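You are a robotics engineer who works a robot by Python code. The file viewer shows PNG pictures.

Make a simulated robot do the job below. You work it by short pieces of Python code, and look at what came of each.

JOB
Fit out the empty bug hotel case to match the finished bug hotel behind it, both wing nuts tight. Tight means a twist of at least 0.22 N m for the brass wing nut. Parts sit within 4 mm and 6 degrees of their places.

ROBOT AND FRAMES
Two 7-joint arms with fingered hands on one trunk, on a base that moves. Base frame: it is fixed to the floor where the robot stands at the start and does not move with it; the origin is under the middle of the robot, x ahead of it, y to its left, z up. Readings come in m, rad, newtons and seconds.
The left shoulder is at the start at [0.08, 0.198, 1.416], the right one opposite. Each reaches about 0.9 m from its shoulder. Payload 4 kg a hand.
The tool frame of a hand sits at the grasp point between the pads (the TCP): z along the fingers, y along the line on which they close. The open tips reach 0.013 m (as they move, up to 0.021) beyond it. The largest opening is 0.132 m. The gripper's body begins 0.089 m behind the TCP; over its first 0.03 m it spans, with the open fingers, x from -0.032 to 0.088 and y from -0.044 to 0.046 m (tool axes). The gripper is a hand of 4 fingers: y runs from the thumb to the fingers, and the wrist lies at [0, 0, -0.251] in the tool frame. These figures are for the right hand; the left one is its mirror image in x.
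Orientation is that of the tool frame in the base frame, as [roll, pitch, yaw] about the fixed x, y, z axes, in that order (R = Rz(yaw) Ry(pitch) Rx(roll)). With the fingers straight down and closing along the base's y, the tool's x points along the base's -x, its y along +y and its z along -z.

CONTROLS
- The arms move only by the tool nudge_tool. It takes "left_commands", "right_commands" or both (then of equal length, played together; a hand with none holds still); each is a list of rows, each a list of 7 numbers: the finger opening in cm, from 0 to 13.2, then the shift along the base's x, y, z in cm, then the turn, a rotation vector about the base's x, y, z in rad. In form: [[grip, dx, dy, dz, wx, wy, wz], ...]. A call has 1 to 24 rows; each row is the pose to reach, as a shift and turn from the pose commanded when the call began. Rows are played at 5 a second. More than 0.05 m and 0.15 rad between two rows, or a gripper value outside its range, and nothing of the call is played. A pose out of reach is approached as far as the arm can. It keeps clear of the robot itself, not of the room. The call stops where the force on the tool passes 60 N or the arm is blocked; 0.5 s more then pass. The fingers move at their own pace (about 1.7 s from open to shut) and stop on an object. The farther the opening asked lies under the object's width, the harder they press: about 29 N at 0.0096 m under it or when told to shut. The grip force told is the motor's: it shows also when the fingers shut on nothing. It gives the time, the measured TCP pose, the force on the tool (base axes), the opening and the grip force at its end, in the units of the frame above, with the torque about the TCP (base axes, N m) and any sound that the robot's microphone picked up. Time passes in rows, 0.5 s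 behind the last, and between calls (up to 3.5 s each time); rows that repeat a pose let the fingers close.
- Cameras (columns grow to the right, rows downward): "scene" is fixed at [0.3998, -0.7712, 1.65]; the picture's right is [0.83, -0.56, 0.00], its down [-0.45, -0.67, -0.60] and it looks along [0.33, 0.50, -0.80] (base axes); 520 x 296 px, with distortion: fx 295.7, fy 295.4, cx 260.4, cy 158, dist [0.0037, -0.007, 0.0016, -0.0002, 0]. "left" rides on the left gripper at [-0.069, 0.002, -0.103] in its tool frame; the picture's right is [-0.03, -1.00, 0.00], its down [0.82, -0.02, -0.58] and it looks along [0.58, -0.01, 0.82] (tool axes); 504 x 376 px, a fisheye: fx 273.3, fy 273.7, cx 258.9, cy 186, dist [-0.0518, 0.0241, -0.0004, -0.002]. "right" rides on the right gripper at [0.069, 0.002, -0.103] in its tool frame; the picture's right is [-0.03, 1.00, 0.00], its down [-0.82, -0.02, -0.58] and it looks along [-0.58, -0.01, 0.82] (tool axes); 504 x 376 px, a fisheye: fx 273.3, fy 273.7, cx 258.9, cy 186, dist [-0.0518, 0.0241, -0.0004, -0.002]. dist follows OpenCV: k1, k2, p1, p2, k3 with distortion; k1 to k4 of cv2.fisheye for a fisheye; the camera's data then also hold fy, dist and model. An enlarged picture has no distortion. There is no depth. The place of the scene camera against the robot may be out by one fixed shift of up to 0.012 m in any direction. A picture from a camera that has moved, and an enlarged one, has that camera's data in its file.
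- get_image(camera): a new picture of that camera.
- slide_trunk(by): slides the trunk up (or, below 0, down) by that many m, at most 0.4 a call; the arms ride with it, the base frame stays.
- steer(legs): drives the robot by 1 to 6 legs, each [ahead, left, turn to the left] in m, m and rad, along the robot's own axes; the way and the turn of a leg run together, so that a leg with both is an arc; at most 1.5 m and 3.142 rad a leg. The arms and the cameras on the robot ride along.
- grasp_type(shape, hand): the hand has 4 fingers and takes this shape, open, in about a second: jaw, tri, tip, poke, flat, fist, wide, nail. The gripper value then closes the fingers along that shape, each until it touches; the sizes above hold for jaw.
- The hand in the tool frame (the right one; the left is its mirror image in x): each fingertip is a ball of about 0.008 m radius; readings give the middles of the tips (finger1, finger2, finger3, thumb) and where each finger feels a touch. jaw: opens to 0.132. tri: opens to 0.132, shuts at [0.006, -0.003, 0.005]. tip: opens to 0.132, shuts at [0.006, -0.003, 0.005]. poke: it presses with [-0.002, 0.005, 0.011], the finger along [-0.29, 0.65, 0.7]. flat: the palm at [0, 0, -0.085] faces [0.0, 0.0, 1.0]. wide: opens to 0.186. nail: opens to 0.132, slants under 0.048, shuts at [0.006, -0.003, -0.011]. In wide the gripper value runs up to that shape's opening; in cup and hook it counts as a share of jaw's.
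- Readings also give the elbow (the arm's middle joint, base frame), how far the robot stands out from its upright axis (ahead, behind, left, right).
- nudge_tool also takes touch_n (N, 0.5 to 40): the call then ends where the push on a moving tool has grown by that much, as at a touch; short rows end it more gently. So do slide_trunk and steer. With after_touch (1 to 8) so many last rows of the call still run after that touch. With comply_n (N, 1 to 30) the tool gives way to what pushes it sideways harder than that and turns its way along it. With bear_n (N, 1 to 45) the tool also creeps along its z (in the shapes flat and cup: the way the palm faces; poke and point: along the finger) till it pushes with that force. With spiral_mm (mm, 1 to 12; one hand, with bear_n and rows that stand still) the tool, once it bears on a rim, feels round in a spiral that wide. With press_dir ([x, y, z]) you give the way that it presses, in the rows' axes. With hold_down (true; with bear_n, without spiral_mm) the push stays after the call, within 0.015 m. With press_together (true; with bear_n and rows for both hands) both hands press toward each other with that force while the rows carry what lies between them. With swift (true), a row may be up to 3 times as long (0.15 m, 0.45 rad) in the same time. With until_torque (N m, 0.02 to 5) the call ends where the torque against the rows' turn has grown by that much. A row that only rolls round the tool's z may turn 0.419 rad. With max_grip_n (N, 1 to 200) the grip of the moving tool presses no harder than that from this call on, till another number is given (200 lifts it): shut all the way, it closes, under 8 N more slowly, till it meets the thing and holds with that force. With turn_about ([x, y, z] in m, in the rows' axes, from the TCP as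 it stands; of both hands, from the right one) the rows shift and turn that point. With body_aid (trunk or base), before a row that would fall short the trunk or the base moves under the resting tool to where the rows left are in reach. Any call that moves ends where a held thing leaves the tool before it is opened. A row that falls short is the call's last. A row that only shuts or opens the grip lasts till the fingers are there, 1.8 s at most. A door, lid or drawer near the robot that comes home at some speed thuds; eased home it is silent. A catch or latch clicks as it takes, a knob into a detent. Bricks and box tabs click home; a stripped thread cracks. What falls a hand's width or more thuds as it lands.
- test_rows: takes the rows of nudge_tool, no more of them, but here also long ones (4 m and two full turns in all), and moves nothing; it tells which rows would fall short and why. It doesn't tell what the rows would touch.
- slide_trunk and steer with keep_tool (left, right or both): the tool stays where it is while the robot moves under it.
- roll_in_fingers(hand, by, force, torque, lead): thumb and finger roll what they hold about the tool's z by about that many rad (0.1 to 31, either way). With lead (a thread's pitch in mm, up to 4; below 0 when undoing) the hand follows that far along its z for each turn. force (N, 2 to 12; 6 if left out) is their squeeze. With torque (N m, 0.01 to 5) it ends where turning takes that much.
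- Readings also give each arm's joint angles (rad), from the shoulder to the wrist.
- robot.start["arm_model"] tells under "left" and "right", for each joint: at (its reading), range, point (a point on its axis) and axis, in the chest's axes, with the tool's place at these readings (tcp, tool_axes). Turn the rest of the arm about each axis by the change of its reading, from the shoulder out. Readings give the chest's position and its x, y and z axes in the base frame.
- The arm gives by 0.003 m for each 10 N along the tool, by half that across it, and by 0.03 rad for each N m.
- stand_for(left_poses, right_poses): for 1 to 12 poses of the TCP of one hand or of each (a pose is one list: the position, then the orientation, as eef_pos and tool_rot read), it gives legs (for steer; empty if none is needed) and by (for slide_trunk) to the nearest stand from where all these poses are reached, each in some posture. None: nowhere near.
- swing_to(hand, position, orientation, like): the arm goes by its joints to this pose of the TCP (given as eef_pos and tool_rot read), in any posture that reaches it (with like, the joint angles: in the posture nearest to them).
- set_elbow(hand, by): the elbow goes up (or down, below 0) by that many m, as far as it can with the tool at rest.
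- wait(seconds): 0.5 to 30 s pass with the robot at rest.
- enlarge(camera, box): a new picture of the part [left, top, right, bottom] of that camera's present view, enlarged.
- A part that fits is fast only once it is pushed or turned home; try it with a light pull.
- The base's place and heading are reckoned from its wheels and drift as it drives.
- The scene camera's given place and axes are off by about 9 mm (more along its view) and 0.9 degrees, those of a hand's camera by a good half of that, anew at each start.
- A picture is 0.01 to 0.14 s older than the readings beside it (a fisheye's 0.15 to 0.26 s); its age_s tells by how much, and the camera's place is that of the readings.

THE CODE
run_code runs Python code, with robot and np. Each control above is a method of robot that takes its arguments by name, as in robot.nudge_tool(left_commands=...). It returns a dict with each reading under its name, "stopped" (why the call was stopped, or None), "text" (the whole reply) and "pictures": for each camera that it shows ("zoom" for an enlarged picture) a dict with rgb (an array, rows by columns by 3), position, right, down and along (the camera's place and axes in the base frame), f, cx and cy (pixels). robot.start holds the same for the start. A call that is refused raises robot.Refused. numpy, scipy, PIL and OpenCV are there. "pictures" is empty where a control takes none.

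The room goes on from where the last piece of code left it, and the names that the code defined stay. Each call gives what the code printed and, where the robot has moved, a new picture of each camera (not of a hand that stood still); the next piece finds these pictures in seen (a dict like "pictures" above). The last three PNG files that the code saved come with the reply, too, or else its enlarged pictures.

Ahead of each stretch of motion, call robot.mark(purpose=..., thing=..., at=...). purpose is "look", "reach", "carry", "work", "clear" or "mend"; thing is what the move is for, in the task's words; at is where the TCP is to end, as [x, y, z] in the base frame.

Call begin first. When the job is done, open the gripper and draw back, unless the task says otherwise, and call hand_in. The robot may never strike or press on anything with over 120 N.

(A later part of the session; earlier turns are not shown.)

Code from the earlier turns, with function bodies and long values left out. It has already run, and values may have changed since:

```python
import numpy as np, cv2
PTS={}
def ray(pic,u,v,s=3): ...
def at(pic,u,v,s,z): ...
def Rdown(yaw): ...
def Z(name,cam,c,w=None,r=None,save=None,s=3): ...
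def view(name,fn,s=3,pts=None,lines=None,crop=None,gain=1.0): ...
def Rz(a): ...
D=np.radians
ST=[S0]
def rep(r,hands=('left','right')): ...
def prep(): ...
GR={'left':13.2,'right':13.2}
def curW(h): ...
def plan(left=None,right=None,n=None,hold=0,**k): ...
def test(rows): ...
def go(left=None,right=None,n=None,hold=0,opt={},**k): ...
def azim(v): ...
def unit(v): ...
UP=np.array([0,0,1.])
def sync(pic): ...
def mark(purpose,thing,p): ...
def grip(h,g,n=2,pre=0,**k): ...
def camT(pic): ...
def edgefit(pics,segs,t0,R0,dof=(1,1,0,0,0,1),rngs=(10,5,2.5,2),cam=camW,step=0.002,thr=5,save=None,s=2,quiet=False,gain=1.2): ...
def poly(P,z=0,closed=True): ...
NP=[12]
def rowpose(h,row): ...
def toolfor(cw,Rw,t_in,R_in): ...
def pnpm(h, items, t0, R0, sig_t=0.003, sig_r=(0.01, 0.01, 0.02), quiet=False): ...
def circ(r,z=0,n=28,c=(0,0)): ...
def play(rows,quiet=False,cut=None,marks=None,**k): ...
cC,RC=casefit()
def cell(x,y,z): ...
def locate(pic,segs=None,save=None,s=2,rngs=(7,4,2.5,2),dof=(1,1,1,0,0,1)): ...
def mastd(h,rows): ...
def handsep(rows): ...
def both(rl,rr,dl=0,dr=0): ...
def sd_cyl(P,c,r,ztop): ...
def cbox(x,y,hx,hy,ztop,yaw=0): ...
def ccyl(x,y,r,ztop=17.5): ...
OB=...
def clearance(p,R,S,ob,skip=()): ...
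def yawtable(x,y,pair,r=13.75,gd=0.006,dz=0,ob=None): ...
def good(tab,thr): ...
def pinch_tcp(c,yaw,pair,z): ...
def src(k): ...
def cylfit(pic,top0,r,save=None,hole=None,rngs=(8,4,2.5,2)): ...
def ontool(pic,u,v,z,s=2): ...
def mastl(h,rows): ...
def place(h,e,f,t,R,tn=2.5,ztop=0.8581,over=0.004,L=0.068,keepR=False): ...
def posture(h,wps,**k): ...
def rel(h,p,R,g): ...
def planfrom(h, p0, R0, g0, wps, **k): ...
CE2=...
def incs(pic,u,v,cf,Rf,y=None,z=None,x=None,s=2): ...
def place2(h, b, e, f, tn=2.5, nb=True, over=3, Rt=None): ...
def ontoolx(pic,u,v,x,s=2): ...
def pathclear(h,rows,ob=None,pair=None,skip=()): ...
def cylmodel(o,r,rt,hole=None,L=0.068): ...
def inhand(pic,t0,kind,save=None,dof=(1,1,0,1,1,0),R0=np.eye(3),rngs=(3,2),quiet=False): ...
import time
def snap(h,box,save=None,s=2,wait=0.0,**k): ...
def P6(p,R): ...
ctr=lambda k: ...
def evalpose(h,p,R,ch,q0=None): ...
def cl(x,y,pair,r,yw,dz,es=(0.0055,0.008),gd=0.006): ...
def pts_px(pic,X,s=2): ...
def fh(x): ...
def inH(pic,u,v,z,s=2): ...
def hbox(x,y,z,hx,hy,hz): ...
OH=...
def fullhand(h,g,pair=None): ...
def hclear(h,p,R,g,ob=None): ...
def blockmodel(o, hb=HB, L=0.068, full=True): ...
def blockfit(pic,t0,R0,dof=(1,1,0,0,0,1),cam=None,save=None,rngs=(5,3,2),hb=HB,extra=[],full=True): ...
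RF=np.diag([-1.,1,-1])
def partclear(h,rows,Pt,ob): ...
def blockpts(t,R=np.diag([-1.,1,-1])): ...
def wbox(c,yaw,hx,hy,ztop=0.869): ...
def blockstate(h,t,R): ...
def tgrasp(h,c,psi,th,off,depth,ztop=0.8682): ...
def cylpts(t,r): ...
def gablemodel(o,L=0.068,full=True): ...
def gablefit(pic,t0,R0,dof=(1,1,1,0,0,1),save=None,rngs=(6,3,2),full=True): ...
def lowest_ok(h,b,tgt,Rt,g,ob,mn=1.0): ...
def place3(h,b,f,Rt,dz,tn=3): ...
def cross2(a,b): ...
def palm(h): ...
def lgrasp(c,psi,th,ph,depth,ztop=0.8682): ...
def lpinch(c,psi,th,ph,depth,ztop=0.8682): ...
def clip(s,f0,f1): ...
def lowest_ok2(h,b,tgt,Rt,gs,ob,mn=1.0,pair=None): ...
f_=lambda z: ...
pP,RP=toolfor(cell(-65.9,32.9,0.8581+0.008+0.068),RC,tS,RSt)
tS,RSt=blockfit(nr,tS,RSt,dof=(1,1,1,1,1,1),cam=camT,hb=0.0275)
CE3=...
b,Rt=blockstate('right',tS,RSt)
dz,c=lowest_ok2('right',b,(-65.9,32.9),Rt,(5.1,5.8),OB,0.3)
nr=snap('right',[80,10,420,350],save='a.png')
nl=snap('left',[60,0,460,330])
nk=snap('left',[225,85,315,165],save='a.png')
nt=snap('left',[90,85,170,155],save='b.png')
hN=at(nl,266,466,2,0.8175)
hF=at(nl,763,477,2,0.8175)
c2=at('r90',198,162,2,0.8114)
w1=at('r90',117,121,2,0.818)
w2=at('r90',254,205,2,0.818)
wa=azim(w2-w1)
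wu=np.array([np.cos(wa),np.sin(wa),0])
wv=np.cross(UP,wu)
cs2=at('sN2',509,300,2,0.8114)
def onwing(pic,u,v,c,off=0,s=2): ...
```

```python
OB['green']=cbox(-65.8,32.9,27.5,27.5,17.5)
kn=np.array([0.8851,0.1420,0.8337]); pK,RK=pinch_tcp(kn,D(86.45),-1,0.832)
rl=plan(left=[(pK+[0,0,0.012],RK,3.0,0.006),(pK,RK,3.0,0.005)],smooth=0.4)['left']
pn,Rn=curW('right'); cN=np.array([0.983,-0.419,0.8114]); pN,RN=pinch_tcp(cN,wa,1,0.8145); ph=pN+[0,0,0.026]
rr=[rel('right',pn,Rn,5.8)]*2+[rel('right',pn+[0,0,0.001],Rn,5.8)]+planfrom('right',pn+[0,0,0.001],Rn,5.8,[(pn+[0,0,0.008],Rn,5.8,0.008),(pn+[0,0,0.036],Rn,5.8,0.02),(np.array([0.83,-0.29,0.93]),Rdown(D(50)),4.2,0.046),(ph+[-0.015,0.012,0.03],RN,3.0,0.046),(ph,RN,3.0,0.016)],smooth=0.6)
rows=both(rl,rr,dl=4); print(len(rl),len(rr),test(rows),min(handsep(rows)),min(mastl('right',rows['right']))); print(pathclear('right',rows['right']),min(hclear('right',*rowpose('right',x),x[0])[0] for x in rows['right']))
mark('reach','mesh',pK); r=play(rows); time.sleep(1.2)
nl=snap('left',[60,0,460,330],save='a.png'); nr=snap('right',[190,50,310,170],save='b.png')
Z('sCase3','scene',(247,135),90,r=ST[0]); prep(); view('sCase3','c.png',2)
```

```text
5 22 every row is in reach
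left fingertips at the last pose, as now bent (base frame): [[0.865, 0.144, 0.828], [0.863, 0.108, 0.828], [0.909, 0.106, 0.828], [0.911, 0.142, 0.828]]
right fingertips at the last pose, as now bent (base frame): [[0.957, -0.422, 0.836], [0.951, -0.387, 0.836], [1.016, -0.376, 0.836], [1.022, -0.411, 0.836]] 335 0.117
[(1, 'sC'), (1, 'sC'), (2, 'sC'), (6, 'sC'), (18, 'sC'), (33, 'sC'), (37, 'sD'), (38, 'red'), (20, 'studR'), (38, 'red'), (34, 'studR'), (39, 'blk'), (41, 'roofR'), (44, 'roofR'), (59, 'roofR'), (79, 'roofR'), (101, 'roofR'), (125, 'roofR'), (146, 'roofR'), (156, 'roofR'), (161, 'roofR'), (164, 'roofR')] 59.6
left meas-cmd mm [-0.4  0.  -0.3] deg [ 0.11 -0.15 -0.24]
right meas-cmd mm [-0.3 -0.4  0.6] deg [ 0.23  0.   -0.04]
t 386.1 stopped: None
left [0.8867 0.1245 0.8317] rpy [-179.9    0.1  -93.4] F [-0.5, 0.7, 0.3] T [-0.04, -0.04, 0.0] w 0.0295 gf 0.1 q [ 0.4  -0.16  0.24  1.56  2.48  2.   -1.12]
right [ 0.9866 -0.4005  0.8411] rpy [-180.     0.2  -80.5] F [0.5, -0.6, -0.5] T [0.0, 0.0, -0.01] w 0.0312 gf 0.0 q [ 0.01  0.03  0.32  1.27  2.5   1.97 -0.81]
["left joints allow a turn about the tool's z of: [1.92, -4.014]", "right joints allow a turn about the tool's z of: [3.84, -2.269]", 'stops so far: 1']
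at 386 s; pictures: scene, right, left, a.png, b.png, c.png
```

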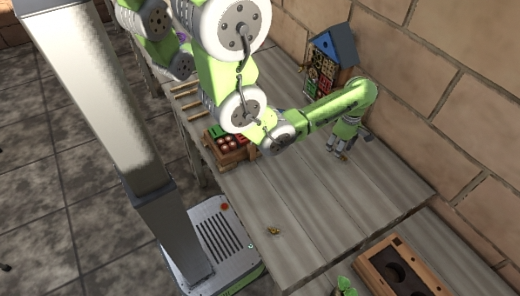

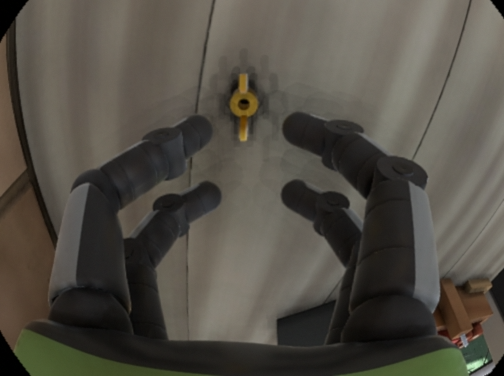

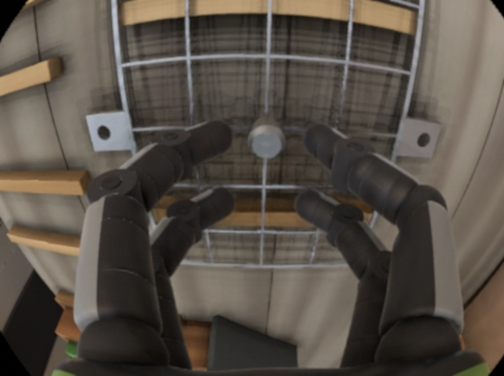

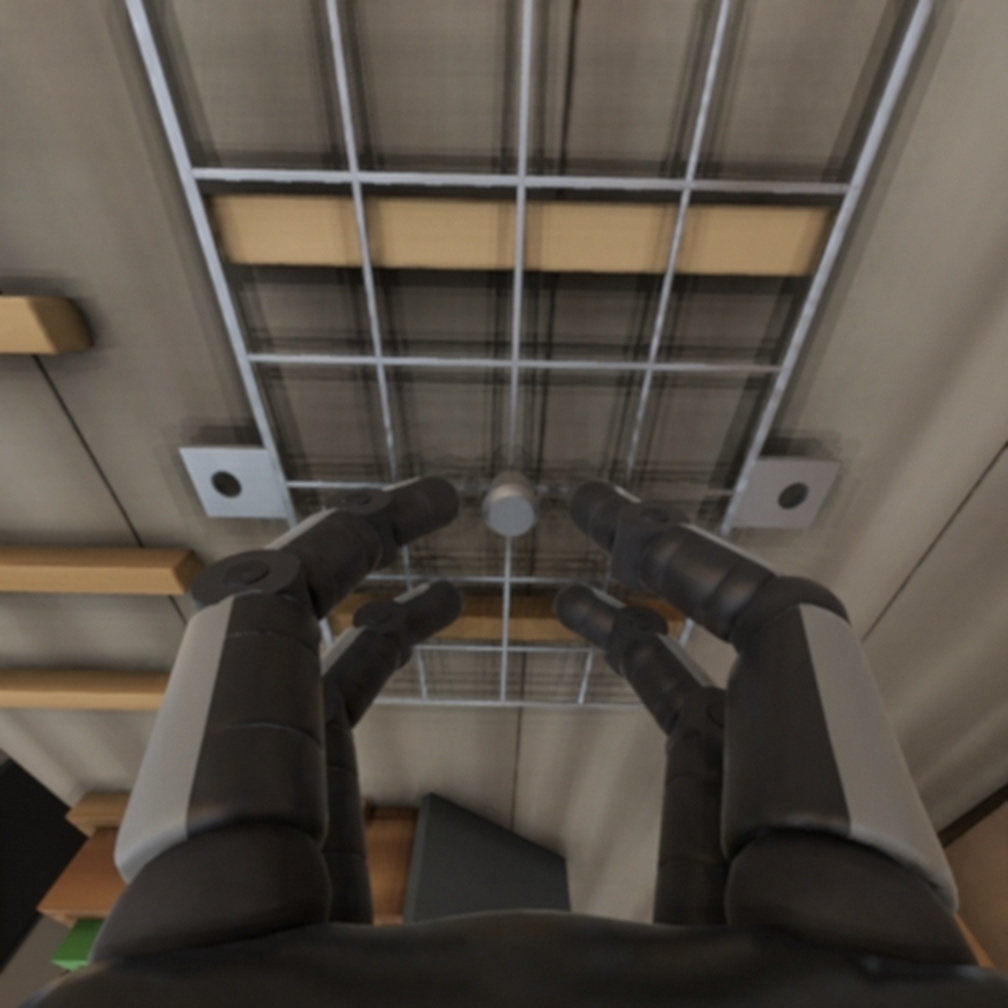

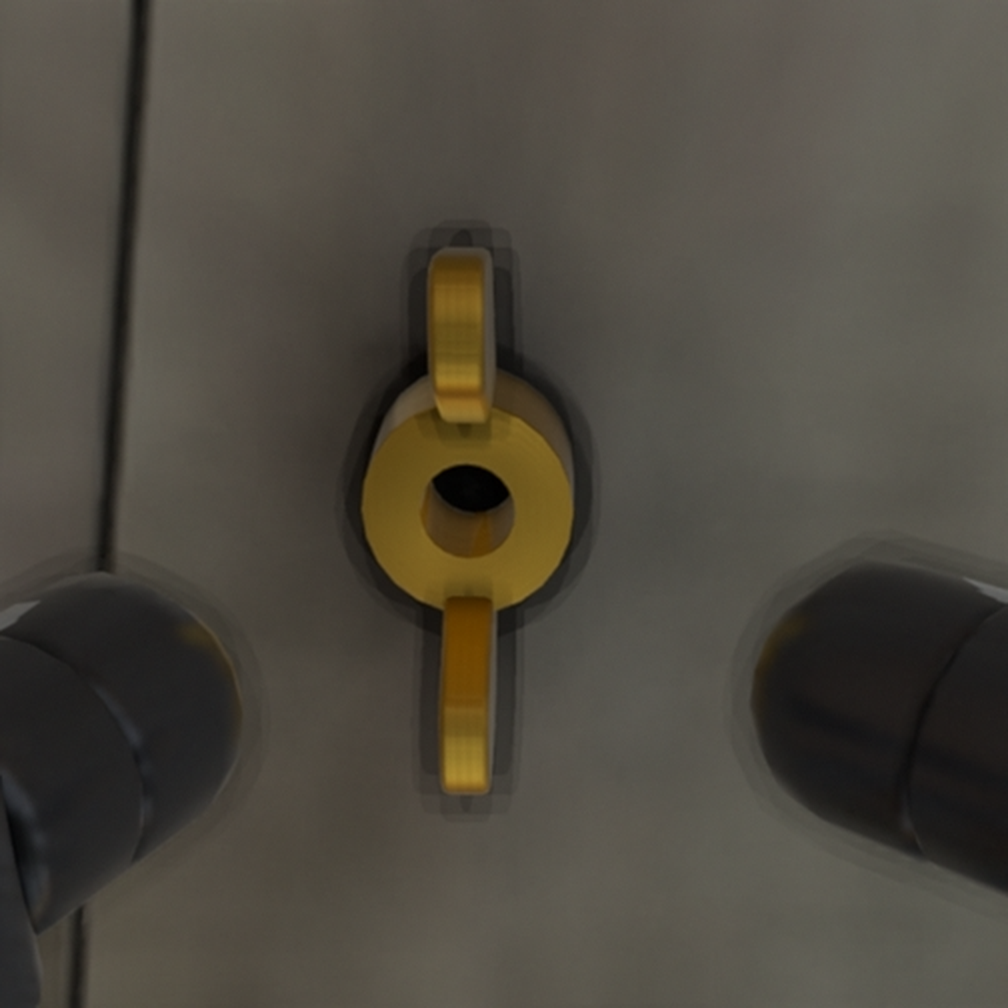

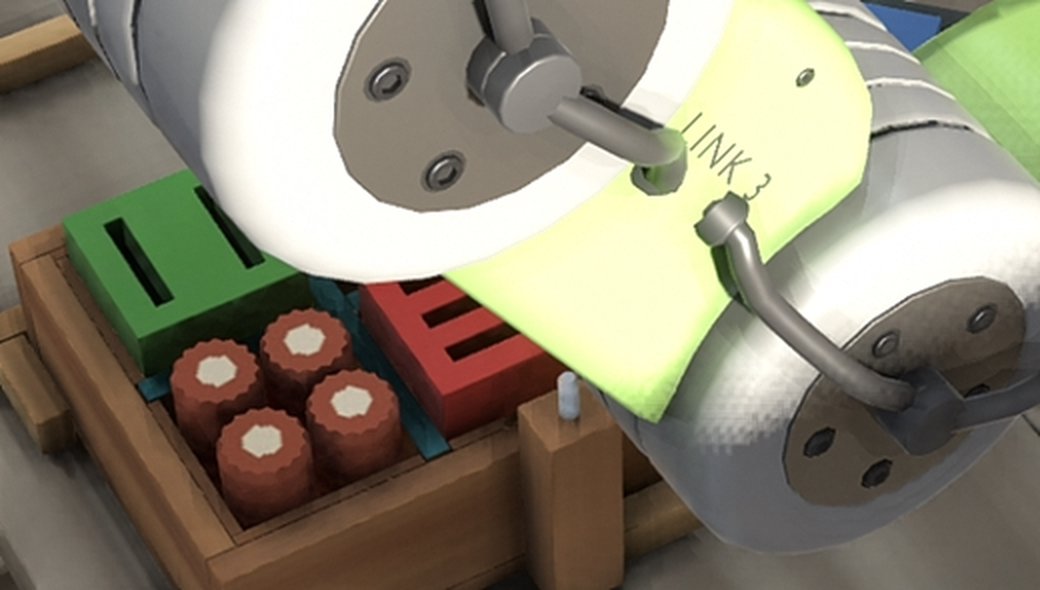

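```python
def wire(o,a,b,r):
    a=np.array(a)/1000;b=np.array(b)/1000; w=unit(np.cross(b-a,o-a))*r/1000; return [(a+w,b+w),(a-w,b-w)]
MZ=-1.5; ML,MW=103.0,71.0
def meshmodel(o,knob=True):
    sg=[]
    for sy in(-1,1):
        sg+=poly([(-11,sy*70),(-11,sy*95.5),(11,sy*95.5),(11,sy*70)],0,closed=False)+circ(4.4,0,16,(0,sy*85.6))
        sg+=wire(o,(-ML,sy*MW,MZ),(-13,sy*MW,MZ),1.6)+wire(o,(13,sy*MW,MZ),(ML,sy*MW,MZ),1.6)+wire(o,(sy*ML,-MW,MZ),(sy*ML,MW,MZ),1.6)
        sg+=wire(o,(-ML,sy*MW/2,MZ),(ML,sy*MW/2,MZ),.8)+wire(o,(sy*12,0,MZ),(sy*ML,0,MZ),.8)
        for k in(1,2): sg+=wire(o,(sy*k*ML/3,-MW,MZ),(sy*k*ML/3,MW,MZ),.8)
    if knob: sg+=circ(5.95,16.2,16)
    return sg
def meshfit(pic,t0,R0,dof=(1,1,1,1,1,1),cam=None,save=None,rngs=(3,2,1.5)):
    cam=cam or camT; p0=pic if isinstance(pic,str) else pic[0]; o=cam(p0)[0]
    return edgefit(pic,meshmodel(R0.T@(o-t0)),t0,R0,dof=dof,rngs=rngs,cam=cam,save=save,step=0.0015)
it=[((0,85.6,0),nl,224,484.5,2),((0,-85.6,0),nl,795,496,2),((0,0,16.2),nl,509,514,2),((68.7,0,-1.5),nl,521,181,2),((-103,0,-1.5),nl,503,703,2),((68.7,71,-1.5),nl,190,173,2),((68.7,-71,-1.5),nl,851,189,2)]
tM,RM=pnpm('left',it,np.array([-0.018,0,0.0145]),RF,sig_r=(0.03,0.03,0.03)); print(tM,RM)
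tM,RM=meshfit(nl,tM,RM,save='a.png'); print(tM,RM,tM+RM[:,2]*0.0162)
sync(nr); c2=at(nr,468,511,2,0.8114); print(c2,np.degrees(azim(at(nr,465,794,2,0.821)-at(nr,461,250,2,0.820))),np.linalg.norm(at(nr,362,511,2,.8114)-at(nr,574,511,2,.8114)))
```

```text
shift [0.52 0.45 1.1 ] [ 0.03  0.56 -0.23] res [1.11 0.86 0.48 0.1  0.31 1.13 0.97]
[-0.0175  0.0005  0.0156] [[-0.9999  0.0039 -0.0098]
 [ 0.0039  1.      0.0006]
 [ 0.0098  0.0005 -1.    ]]
fit ['l136'] shift mm [ 0.   -0.03  0.22] deg [-0.1  -0.13  0.04] inl 1556 / 1715 / 2536 rms 0.41
[-0.0175  0.0004  0.0158] [[-1.      0.0032 -0.0075]
 [ 0.0032  1.     -0.0012]
 [ 0.0075 -0.0013 -1.    ]] [-0.0176  0.0004 -0.0004]
sync right est-meas [-0.4  0.3 -0.4] [-0.04 -0.03 -0.01]
[ 0.986  -0.4224  0.8114] 96.48534731997893 0.014620661940416923
at 386 s; pictures: a.png
```

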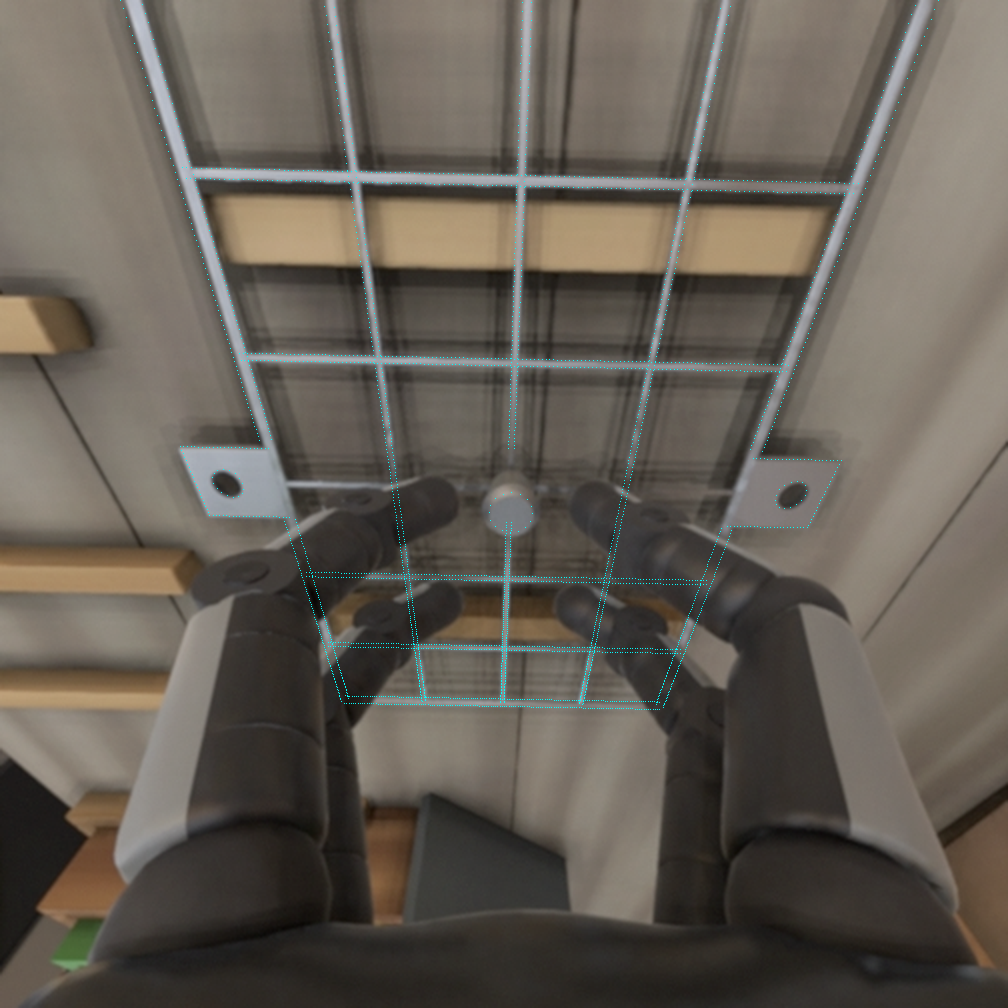

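```python
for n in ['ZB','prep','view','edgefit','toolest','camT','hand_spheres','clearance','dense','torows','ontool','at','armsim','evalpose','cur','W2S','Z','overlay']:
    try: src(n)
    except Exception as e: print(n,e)
rep(ST[0])
print(ST[0]['text'])
n=snap('left',[0,0,504,376],save='a.png')
n2=snap('right',[0,0,504,376],save='b.png')
```

```text
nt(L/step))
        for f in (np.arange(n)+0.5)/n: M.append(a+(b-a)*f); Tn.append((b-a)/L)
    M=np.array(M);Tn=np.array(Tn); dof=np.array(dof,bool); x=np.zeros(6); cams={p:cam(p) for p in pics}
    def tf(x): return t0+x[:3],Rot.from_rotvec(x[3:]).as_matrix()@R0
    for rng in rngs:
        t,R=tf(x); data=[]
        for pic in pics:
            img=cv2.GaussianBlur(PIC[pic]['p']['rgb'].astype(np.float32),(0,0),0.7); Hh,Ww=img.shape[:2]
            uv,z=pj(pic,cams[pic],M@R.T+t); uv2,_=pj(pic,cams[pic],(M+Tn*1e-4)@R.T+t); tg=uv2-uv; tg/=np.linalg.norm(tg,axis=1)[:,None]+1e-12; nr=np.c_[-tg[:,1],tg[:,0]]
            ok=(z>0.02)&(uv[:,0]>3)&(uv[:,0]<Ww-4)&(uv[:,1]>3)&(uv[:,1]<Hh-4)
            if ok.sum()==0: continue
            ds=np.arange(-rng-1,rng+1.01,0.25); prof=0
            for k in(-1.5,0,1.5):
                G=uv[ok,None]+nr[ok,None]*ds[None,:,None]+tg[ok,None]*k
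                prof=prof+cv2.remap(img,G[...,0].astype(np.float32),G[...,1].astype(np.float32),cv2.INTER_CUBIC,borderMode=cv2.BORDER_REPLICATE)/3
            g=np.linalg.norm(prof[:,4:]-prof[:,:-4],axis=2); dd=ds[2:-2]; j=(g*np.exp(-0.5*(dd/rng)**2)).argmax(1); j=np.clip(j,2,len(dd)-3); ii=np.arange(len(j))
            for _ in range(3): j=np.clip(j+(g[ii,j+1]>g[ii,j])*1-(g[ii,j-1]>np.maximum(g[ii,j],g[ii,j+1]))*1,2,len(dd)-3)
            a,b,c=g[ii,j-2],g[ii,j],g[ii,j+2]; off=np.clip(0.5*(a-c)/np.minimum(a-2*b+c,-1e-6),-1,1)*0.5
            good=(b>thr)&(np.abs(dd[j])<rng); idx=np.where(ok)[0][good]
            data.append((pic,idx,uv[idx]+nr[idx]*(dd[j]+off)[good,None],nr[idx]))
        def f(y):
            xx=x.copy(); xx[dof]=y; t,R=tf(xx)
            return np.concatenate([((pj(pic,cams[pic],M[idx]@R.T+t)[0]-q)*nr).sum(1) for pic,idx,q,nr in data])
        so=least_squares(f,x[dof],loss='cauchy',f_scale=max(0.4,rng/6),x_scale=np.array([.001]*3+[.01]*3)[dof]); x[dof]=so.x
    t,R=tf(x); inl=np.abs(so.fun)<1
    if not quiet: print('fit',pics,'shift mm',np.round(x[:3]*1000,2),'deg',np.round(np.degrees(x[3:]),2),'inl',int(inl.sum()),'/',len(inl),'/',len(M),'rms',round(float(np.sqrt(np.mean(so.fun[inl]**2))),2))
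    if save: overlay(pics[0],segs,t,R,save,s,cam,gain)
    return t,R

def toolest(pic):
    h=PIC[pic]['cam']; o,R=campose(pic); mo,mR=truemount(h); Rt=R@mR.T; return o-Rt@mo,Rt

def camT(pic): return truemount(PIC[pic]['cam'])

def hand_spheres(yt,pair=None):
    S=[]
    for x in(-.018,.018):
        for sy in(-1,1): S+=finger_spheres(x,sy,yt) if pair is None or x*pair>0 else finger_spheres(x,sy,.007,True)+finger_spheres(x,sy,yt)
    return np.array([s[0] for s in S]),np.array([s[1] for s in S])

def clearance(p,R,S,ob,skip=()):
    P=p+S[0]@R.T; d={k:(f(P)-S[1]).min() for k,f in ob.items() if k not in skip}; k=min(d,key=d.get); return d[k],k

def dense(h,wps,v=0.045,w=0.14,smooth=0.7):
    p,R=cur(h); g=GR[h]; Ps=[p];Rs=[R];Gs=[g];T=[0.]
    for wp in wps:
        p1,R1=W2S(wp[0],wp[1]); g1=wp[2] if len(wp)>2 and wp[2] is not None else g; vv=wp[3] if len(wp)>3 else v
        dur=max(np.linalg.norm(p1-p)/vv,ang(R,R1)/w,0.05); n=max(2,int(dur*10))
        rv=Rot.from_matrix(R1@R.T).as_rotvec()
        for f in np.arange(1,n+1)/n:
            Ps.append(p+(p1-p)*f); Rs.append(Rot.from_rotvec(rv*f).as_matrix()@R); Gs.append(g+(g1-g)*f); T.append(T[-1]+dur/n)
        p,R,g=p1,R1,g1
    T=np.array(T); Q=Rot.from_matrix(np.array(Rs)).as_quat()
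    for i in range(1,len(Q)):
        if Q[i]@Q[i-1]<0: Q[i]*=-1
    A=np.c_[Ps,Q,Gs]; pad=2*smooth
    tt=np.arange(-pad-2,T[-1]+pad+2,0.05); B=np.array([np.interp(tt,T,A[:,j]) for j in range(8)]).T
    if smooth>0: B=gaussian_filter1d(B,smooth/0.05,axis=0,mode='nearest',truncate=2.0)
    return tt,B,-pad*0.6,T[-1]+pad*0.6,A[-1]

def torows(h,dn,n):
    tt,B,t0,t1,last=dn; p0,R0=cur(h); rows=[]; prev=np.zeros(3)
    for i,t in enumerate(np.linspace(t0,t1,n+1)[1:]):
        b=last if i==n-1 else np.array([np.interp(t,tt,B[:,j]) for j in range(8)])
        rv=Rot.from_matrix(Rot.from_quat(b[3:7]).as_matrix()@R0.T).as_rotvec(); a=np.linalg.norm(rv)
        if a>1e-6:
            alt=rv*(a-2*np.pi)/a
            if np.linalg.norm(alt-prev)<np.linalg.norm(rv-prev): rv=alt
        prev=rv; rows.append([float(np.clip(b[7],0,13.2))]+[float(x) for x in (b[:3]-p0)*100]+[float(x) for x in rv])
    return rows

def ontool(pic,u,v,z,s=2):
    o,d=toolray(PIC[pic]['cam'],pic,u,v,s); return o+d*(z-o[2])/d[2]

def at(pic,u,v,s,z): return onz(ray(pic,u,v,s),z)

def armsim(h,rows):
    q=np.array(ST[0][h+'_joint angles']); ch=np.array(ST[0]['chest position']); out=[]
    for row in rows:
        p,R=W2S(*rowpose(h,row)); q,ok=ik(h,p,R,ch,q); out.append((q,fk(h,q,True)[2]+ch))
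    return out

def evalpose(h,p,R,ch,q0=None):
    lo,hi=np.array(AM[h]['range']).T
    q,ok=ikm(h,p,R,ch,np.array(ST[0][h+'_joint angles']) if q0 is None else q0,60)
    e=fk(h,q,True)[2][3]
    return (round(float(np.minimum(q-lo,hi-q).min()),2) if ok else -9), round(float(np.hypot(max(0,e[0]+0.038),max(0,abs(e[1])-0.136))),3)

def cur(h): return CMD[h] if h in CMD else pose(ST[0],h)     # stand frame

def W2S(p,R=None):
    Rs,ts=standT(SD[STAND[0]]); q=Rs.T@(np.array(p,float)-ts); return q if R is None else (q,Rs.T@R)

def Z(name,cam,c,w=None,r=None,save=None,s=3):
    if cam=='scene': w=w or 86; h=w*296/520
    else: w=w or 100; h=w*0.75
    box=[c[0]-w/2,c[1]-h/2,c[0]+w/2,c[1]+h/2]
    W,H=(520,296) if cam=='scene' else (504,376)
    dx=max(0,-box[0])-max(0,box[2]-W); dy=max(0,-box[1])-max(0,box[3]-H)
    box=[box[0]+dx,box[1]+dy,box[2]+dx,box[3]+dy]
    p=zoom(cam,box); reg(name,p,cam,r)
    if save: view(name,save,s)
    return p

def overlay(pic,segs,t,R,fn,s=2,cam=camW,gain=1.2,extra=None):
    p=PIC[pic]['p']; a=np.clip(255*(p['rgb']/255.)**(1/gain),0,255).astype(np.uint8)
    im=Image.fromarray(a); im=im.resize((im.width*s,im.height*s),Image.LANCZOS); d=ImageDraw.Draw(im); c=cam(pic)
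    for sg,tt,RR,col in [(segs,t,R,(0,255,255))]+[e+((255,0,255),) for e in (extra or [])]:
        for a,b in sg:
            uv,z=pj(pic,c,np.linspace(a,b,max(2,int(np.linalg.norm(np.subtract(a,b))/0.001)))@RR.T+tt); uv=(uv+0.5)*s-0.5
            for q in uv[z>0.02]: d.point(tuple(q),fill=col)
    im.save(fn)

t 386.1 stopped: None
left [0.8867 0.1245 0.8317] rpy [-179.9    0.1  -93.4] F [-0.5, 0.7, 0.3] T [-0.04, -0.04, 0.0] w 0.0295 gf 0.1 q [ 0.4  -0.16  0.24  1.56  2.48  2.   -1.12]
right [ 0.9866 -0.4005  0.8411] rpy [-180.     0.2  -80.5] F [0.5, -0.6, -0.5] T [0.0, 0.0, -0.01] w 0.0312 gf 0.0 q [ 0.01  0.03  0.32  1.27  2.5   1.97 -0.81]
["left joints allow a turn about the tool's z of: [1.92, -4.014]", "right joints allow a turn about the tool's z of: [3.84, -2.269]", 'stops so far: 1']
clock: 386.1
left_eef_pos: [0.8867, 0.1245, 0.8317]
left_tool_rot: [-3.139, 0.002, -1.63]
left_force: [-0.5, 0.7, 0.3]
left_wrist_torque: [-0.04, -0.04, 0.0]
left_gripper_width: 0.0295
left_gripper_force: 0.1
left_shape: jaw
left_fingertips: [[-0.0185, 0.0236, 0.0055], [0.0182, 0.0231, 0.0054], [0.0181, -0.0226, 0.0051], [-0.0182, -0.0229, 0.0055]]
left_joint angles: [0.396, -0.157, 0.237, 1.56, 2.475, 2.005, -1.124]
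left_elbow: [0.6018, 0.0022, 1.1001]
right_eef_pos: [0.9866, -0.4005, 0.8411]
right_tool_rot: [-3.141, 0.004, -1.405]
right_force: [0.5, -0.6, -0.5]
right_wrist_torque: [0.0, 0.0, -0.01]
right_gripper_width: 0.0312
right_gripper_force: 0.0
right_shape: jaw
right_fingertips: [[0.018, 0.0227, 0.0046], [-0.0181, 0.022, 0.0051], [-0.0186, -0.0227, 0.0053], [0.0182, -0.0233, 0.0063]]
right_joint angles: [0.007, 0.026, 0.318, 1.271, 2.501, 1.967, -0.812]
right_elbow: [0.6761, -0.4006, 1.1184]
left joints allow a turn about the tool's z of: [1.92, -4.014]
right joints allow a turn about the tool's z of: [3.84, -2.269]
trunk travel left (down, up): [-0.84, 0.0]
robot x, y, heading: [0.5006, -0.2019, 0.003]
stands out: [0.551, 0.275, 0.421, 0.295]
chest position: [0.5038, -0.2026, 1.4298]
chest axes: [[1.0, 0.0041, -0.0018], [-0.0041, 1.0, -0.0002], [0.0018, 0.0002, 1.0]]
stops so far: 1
at 386 s; pictures: a.png, b.png
```

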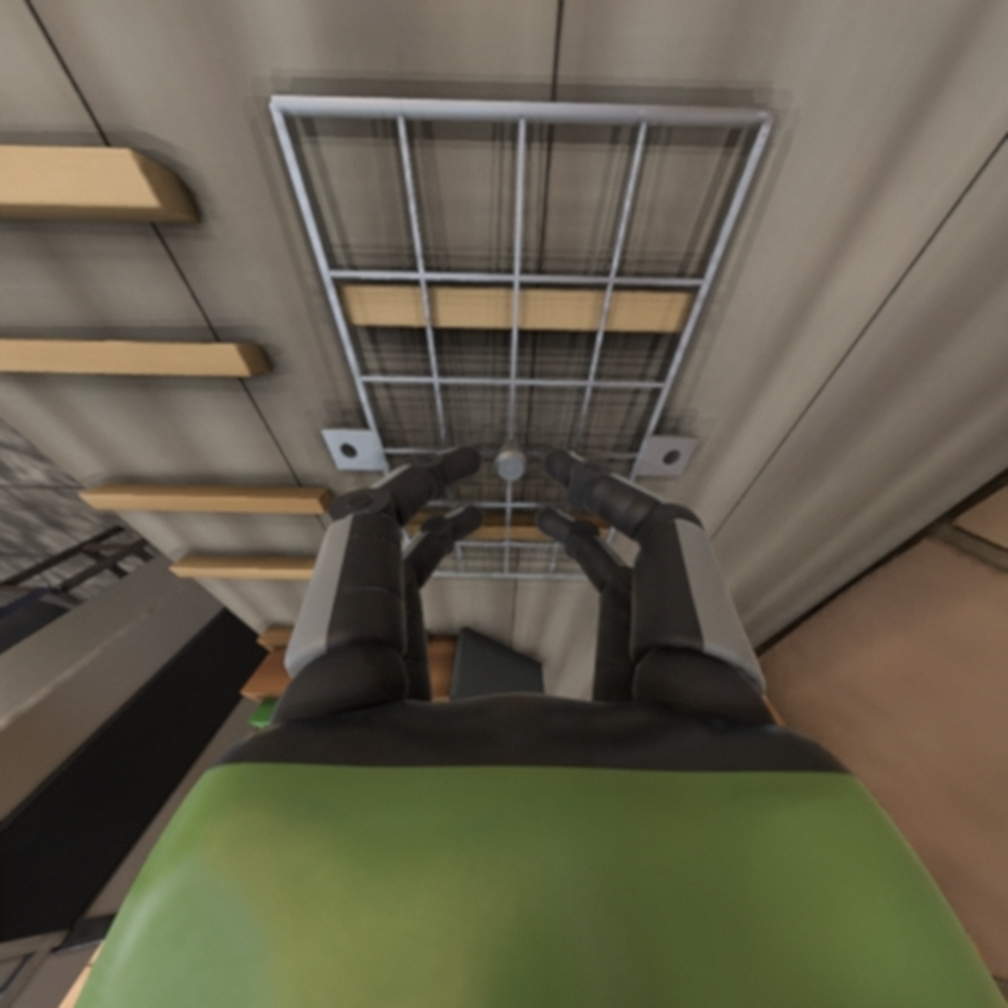

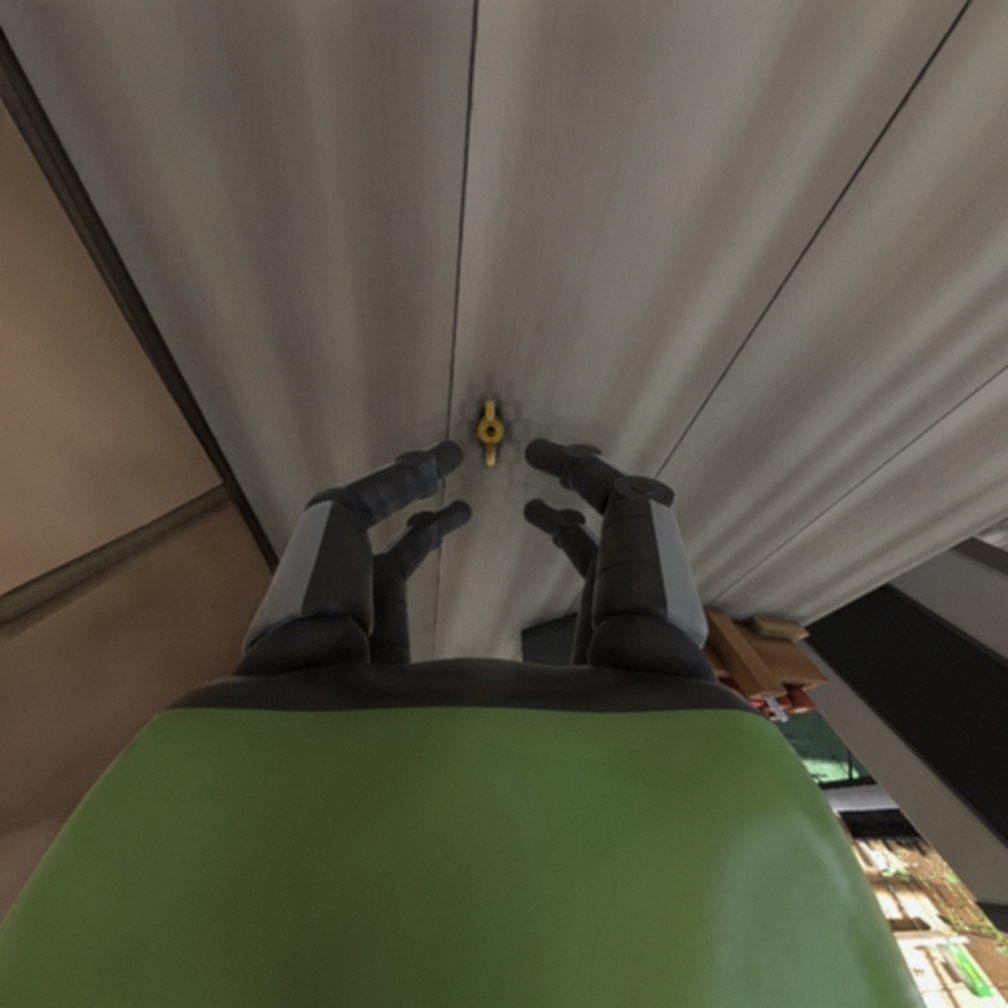

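```python
print(curW('left'), tM, RM)
p,R=curW('left')
mark('reach','mesh',p)
r=grip('left',0.3,n=2,max_grip_n=18)
n=snap('left',[130,150,390,345],save='a.png',wait=1)
```

```text
(array([0.884, 0.124, 0.832]), array([[-0.0619, -0.9981, -0.    ],
       [-0.9981,  0.0619, -0.    ],
       [-0.    , -0.    , -1.    ]])) [-0.0175  0.0004  0.0158] [[-1.      0.0032 -0.0075]
 [ 0.0032  1.     -0.0012]
 [ 0.0075 -0.0013 -1.    ]]
t 387.6 stopped: None
left [0.8867 0.1246 0.8313] rpy [-180.     0.1  -93.4] F [-0.6, -1.0, -0.6] T [0.0, 0.01, -0.03] w 0.0092 gf 7.6 q [ 0.4  -0.16  0.24  1.56  2.48  2.   -1.12]
["left joints allow a turn about the tool's z of: [1.92, -4.014]", 'stops so far: 1']
tips [[-0.018, 0.0121, 0.0047], [0.0183, 0.0045, 0.0019], [0.0178, -0.006, 0.0027], [-0.0176, -0.0131, 0.005]] touch [[-0.0189, 0.0072, 0.0053], None, None, [-0.0188, -0.0083, 0.0038]]
at 388 s; pictures: scene, left, a.png
```

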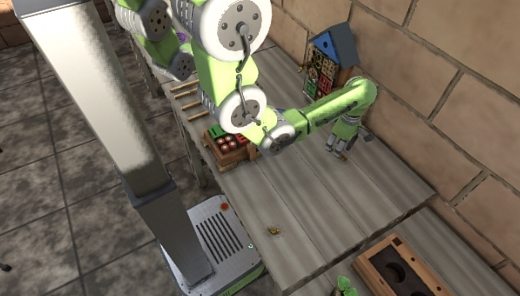

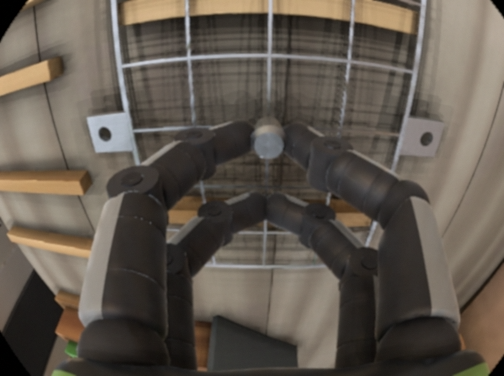

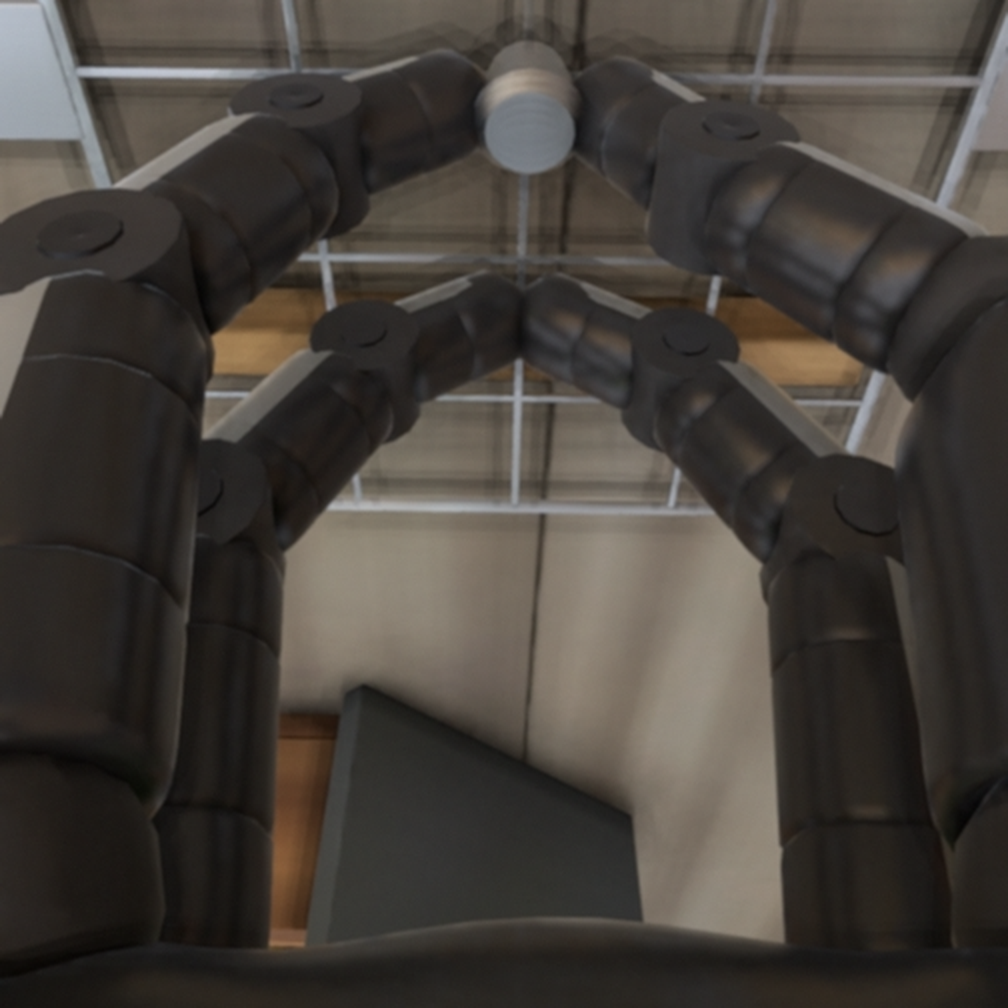

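```python
print(ML,MW,MZ)
tM2,RM2=meshfit('l%d'%NP[0],tM,RM,save=None) if False else (tM,RM)
nf=snap('left',[0,0,504,376])
tM2,RM2=meshfit(nf,tM,RM,save='a.png')
print(tM2,RM2)
p0,R0=curW('left')
cw=cell(0,0,0.9075)
# mesh frame in world: yaw options
for k in (0,1):
    Rw=RC@Rz(np.pi*k)
    pt,Rt=toolfor(cw,Rw,tM2,RM2); print(k,pt,np.degrees(azim(Rt[:,0])) if True else '', np.round(Rt,3))
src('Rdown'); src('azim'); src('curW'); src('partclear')
```

```text
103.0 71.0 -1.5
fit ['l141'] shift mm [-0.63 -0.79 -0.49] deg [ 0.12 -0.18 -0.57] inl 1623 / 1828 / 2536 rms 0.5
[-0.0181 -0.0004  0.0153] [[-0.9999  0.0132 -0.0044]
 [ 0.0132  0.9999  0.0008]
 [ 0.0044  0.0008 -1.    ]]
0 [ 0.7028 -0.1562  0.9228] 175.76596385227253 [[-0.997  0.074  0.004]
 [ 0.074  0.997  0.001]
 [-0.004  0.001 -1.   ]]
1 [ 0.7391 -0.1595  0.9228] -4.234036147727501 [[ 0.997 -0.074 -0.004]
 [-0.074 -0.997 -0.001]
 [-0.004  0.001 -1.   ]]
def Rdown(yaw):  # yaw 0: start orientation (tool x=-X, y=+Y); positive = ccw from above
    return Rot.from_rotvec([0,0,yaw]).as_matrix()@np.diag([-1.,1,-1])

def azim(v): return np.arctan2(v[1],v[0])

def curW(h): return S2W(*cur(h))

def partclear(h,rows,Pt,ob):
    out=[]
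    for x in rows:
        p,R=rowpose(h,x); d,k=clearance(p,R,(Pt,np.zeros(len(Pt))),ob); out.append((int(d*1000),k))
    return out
at 388 s; pictures: a.png
```

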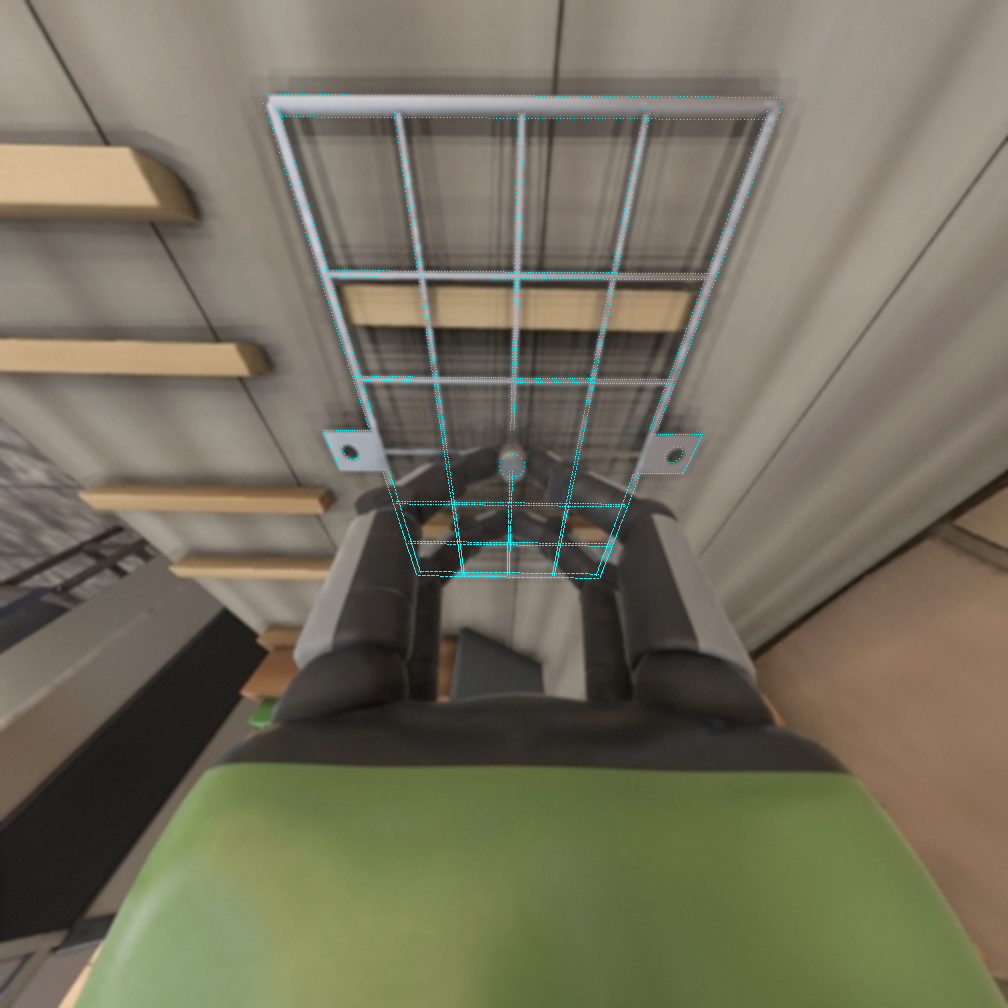

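```python
tM,RM=tM2,RM2
pt,_=toolfor(cell(0,0,0.9075),RC@Rz(np.pi),tM,RM); Rt=Rdown(D(175.8))
p0,R0=curW('left')
wps=[(p0+[0,0,0.02],R0,0.0,0.015),(p0+[-0.01,-0.005,0.085],Rdown(D(92)),0.0,0.035),(np.array([0.77,-0.03,0.94]),Rdown(D(140)),0.0),(pt+[0,0.0,0.010],Rt,0.0),(pt,Rt,0.0,0.012)]
rows=plan(left=wps,w=0.12)
print(len(rows['left'])); print(test(rows))
Pm=np.array([[x,y,z] for x in np.linspace(-103,103,15) for y in np.linspace(-71,71,9) for z in(-3.2,)]+[[x,y,-3] for x in(-11,0,11) for y in(-95.5,-85,85,95.5)])/1000@RM.T+tM
print(partclear('left',rows['left'],Pm,OB))
print(partclear('left',rows['left'],Pm,OH))
print(handsep(both(rows['left'],[[GR['right'],0,0,0,0,0,0]])))
print(mastl('left',rows['left']))
print(list(OB))
```

```text
18
every row is in reach
left fingertips at the last pose, as now bent (base frame): [[0.726, -0.17, 0.919], [0.762, -0.166, 0.922], [0.763, -0.155, 0.922], [0.727, -0.146, 0.919]]
[(109, 'roofL'), (108, 'roofL'), (105, 'roofL'), (97, 'roofL'), (81, 'roofL'), (62, 'roofL'), (48, 'roofL'), (44, 'roofL'), (38, 'studL'), (25, 'studL'), (25, 'studL'), (25, 'studL'), (24, 'studL'), (22, 'studL'), (21, 'studL'), (18, 'studR'), (12, 'studR'), (9, 'studR')]
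[(155, 'hbase'), (156, 'hbase'), (157, 'hbase'), (148, 'hnutL'), (141, 'hnutL'), (137, 'hnutL'), (135, 'hnutL'), (137, 'hnutL'), (141, 'hnutL'), (148, 'hnutL'), (155, 'hnutL'), (161, 'hnutL'), (167, 'hnutL'), (175, 'hnutL'), (186, 'hnutL'), (196, 'hnutL'), (201, 'hnutR'), (201, 'hnutR')]
[533, 533, 532, 527, 514, 498, 482, 467, 452, 439, 426, 409, 392, 375, 360, 347, 341, 341]
[0.156, 0.154, 0.152, 0.146, 0.131, 0.112, 0.094, 0.079, 0.07, 0.068, 0.077, 0.09, 0.103, 0.114, 0.122, 0.127, 0.129, 0.129]
['rim', 'postL', 'postR', 'studL', 'studR', 'roofL', 'roofR', 't3', 'dl', 'dn', 'df', 'sB', 'sA', 'sC', 't1', 't4', 't2', 'blk', 'sD', 'red', 'gable', 'log', 'green']
at 388 s; pictures: scene
```

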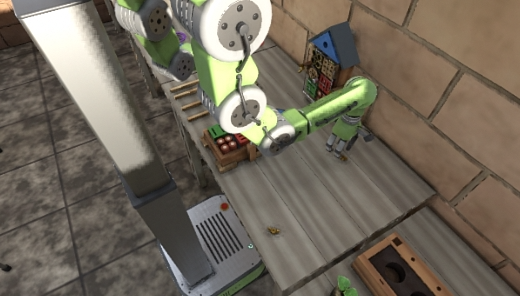

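```python
mark('carry','mesh',pt)
r=go(left=[(p0+[0,0,0.03],R0,0.0,0.012)])
nf=snap('left',[0,0,504,376],wait=1)
tM2,RM2=meshfit(nf,tM,RM,save='a.png',rngs=(7,4,2,1.5)); print(tM2,RM2)
```

```text
left meas-cmd mm [1.4 0.7 0.5] deg [ 0.16 -0.16 -0.3 ]
t 389.1 stopped: None
left [0.8885 0.1252 0.8625] rpy [-179.9    0.2  -93.4] F [0.1, 0.4, -0.5] T [-0.01, 0.04, 0.03] w 0.0074 gf 17.7 q [ 0.39 -0.19  0.3   1.61  2.4   2.14 -1.2 ]
["left joints allow a turn about the tool's z of: [1.745, -4.189]", 'stops so far: 1']
fit ['l142'] shift mm [ 0.03 -0.17 -0.09] deg [0.19 0.19 0.01] inl 1569 / 1808 / 2536 rms 0.45
[-0.0181 -0.0005  0.0152] [[-0.9999  0.013  -0.0076]
 [ 0.013   0.9999  0.0041]
 [ 0.0077  0.004  -1.    ]]
at 389 s; pictures: scene, left, a.png
```

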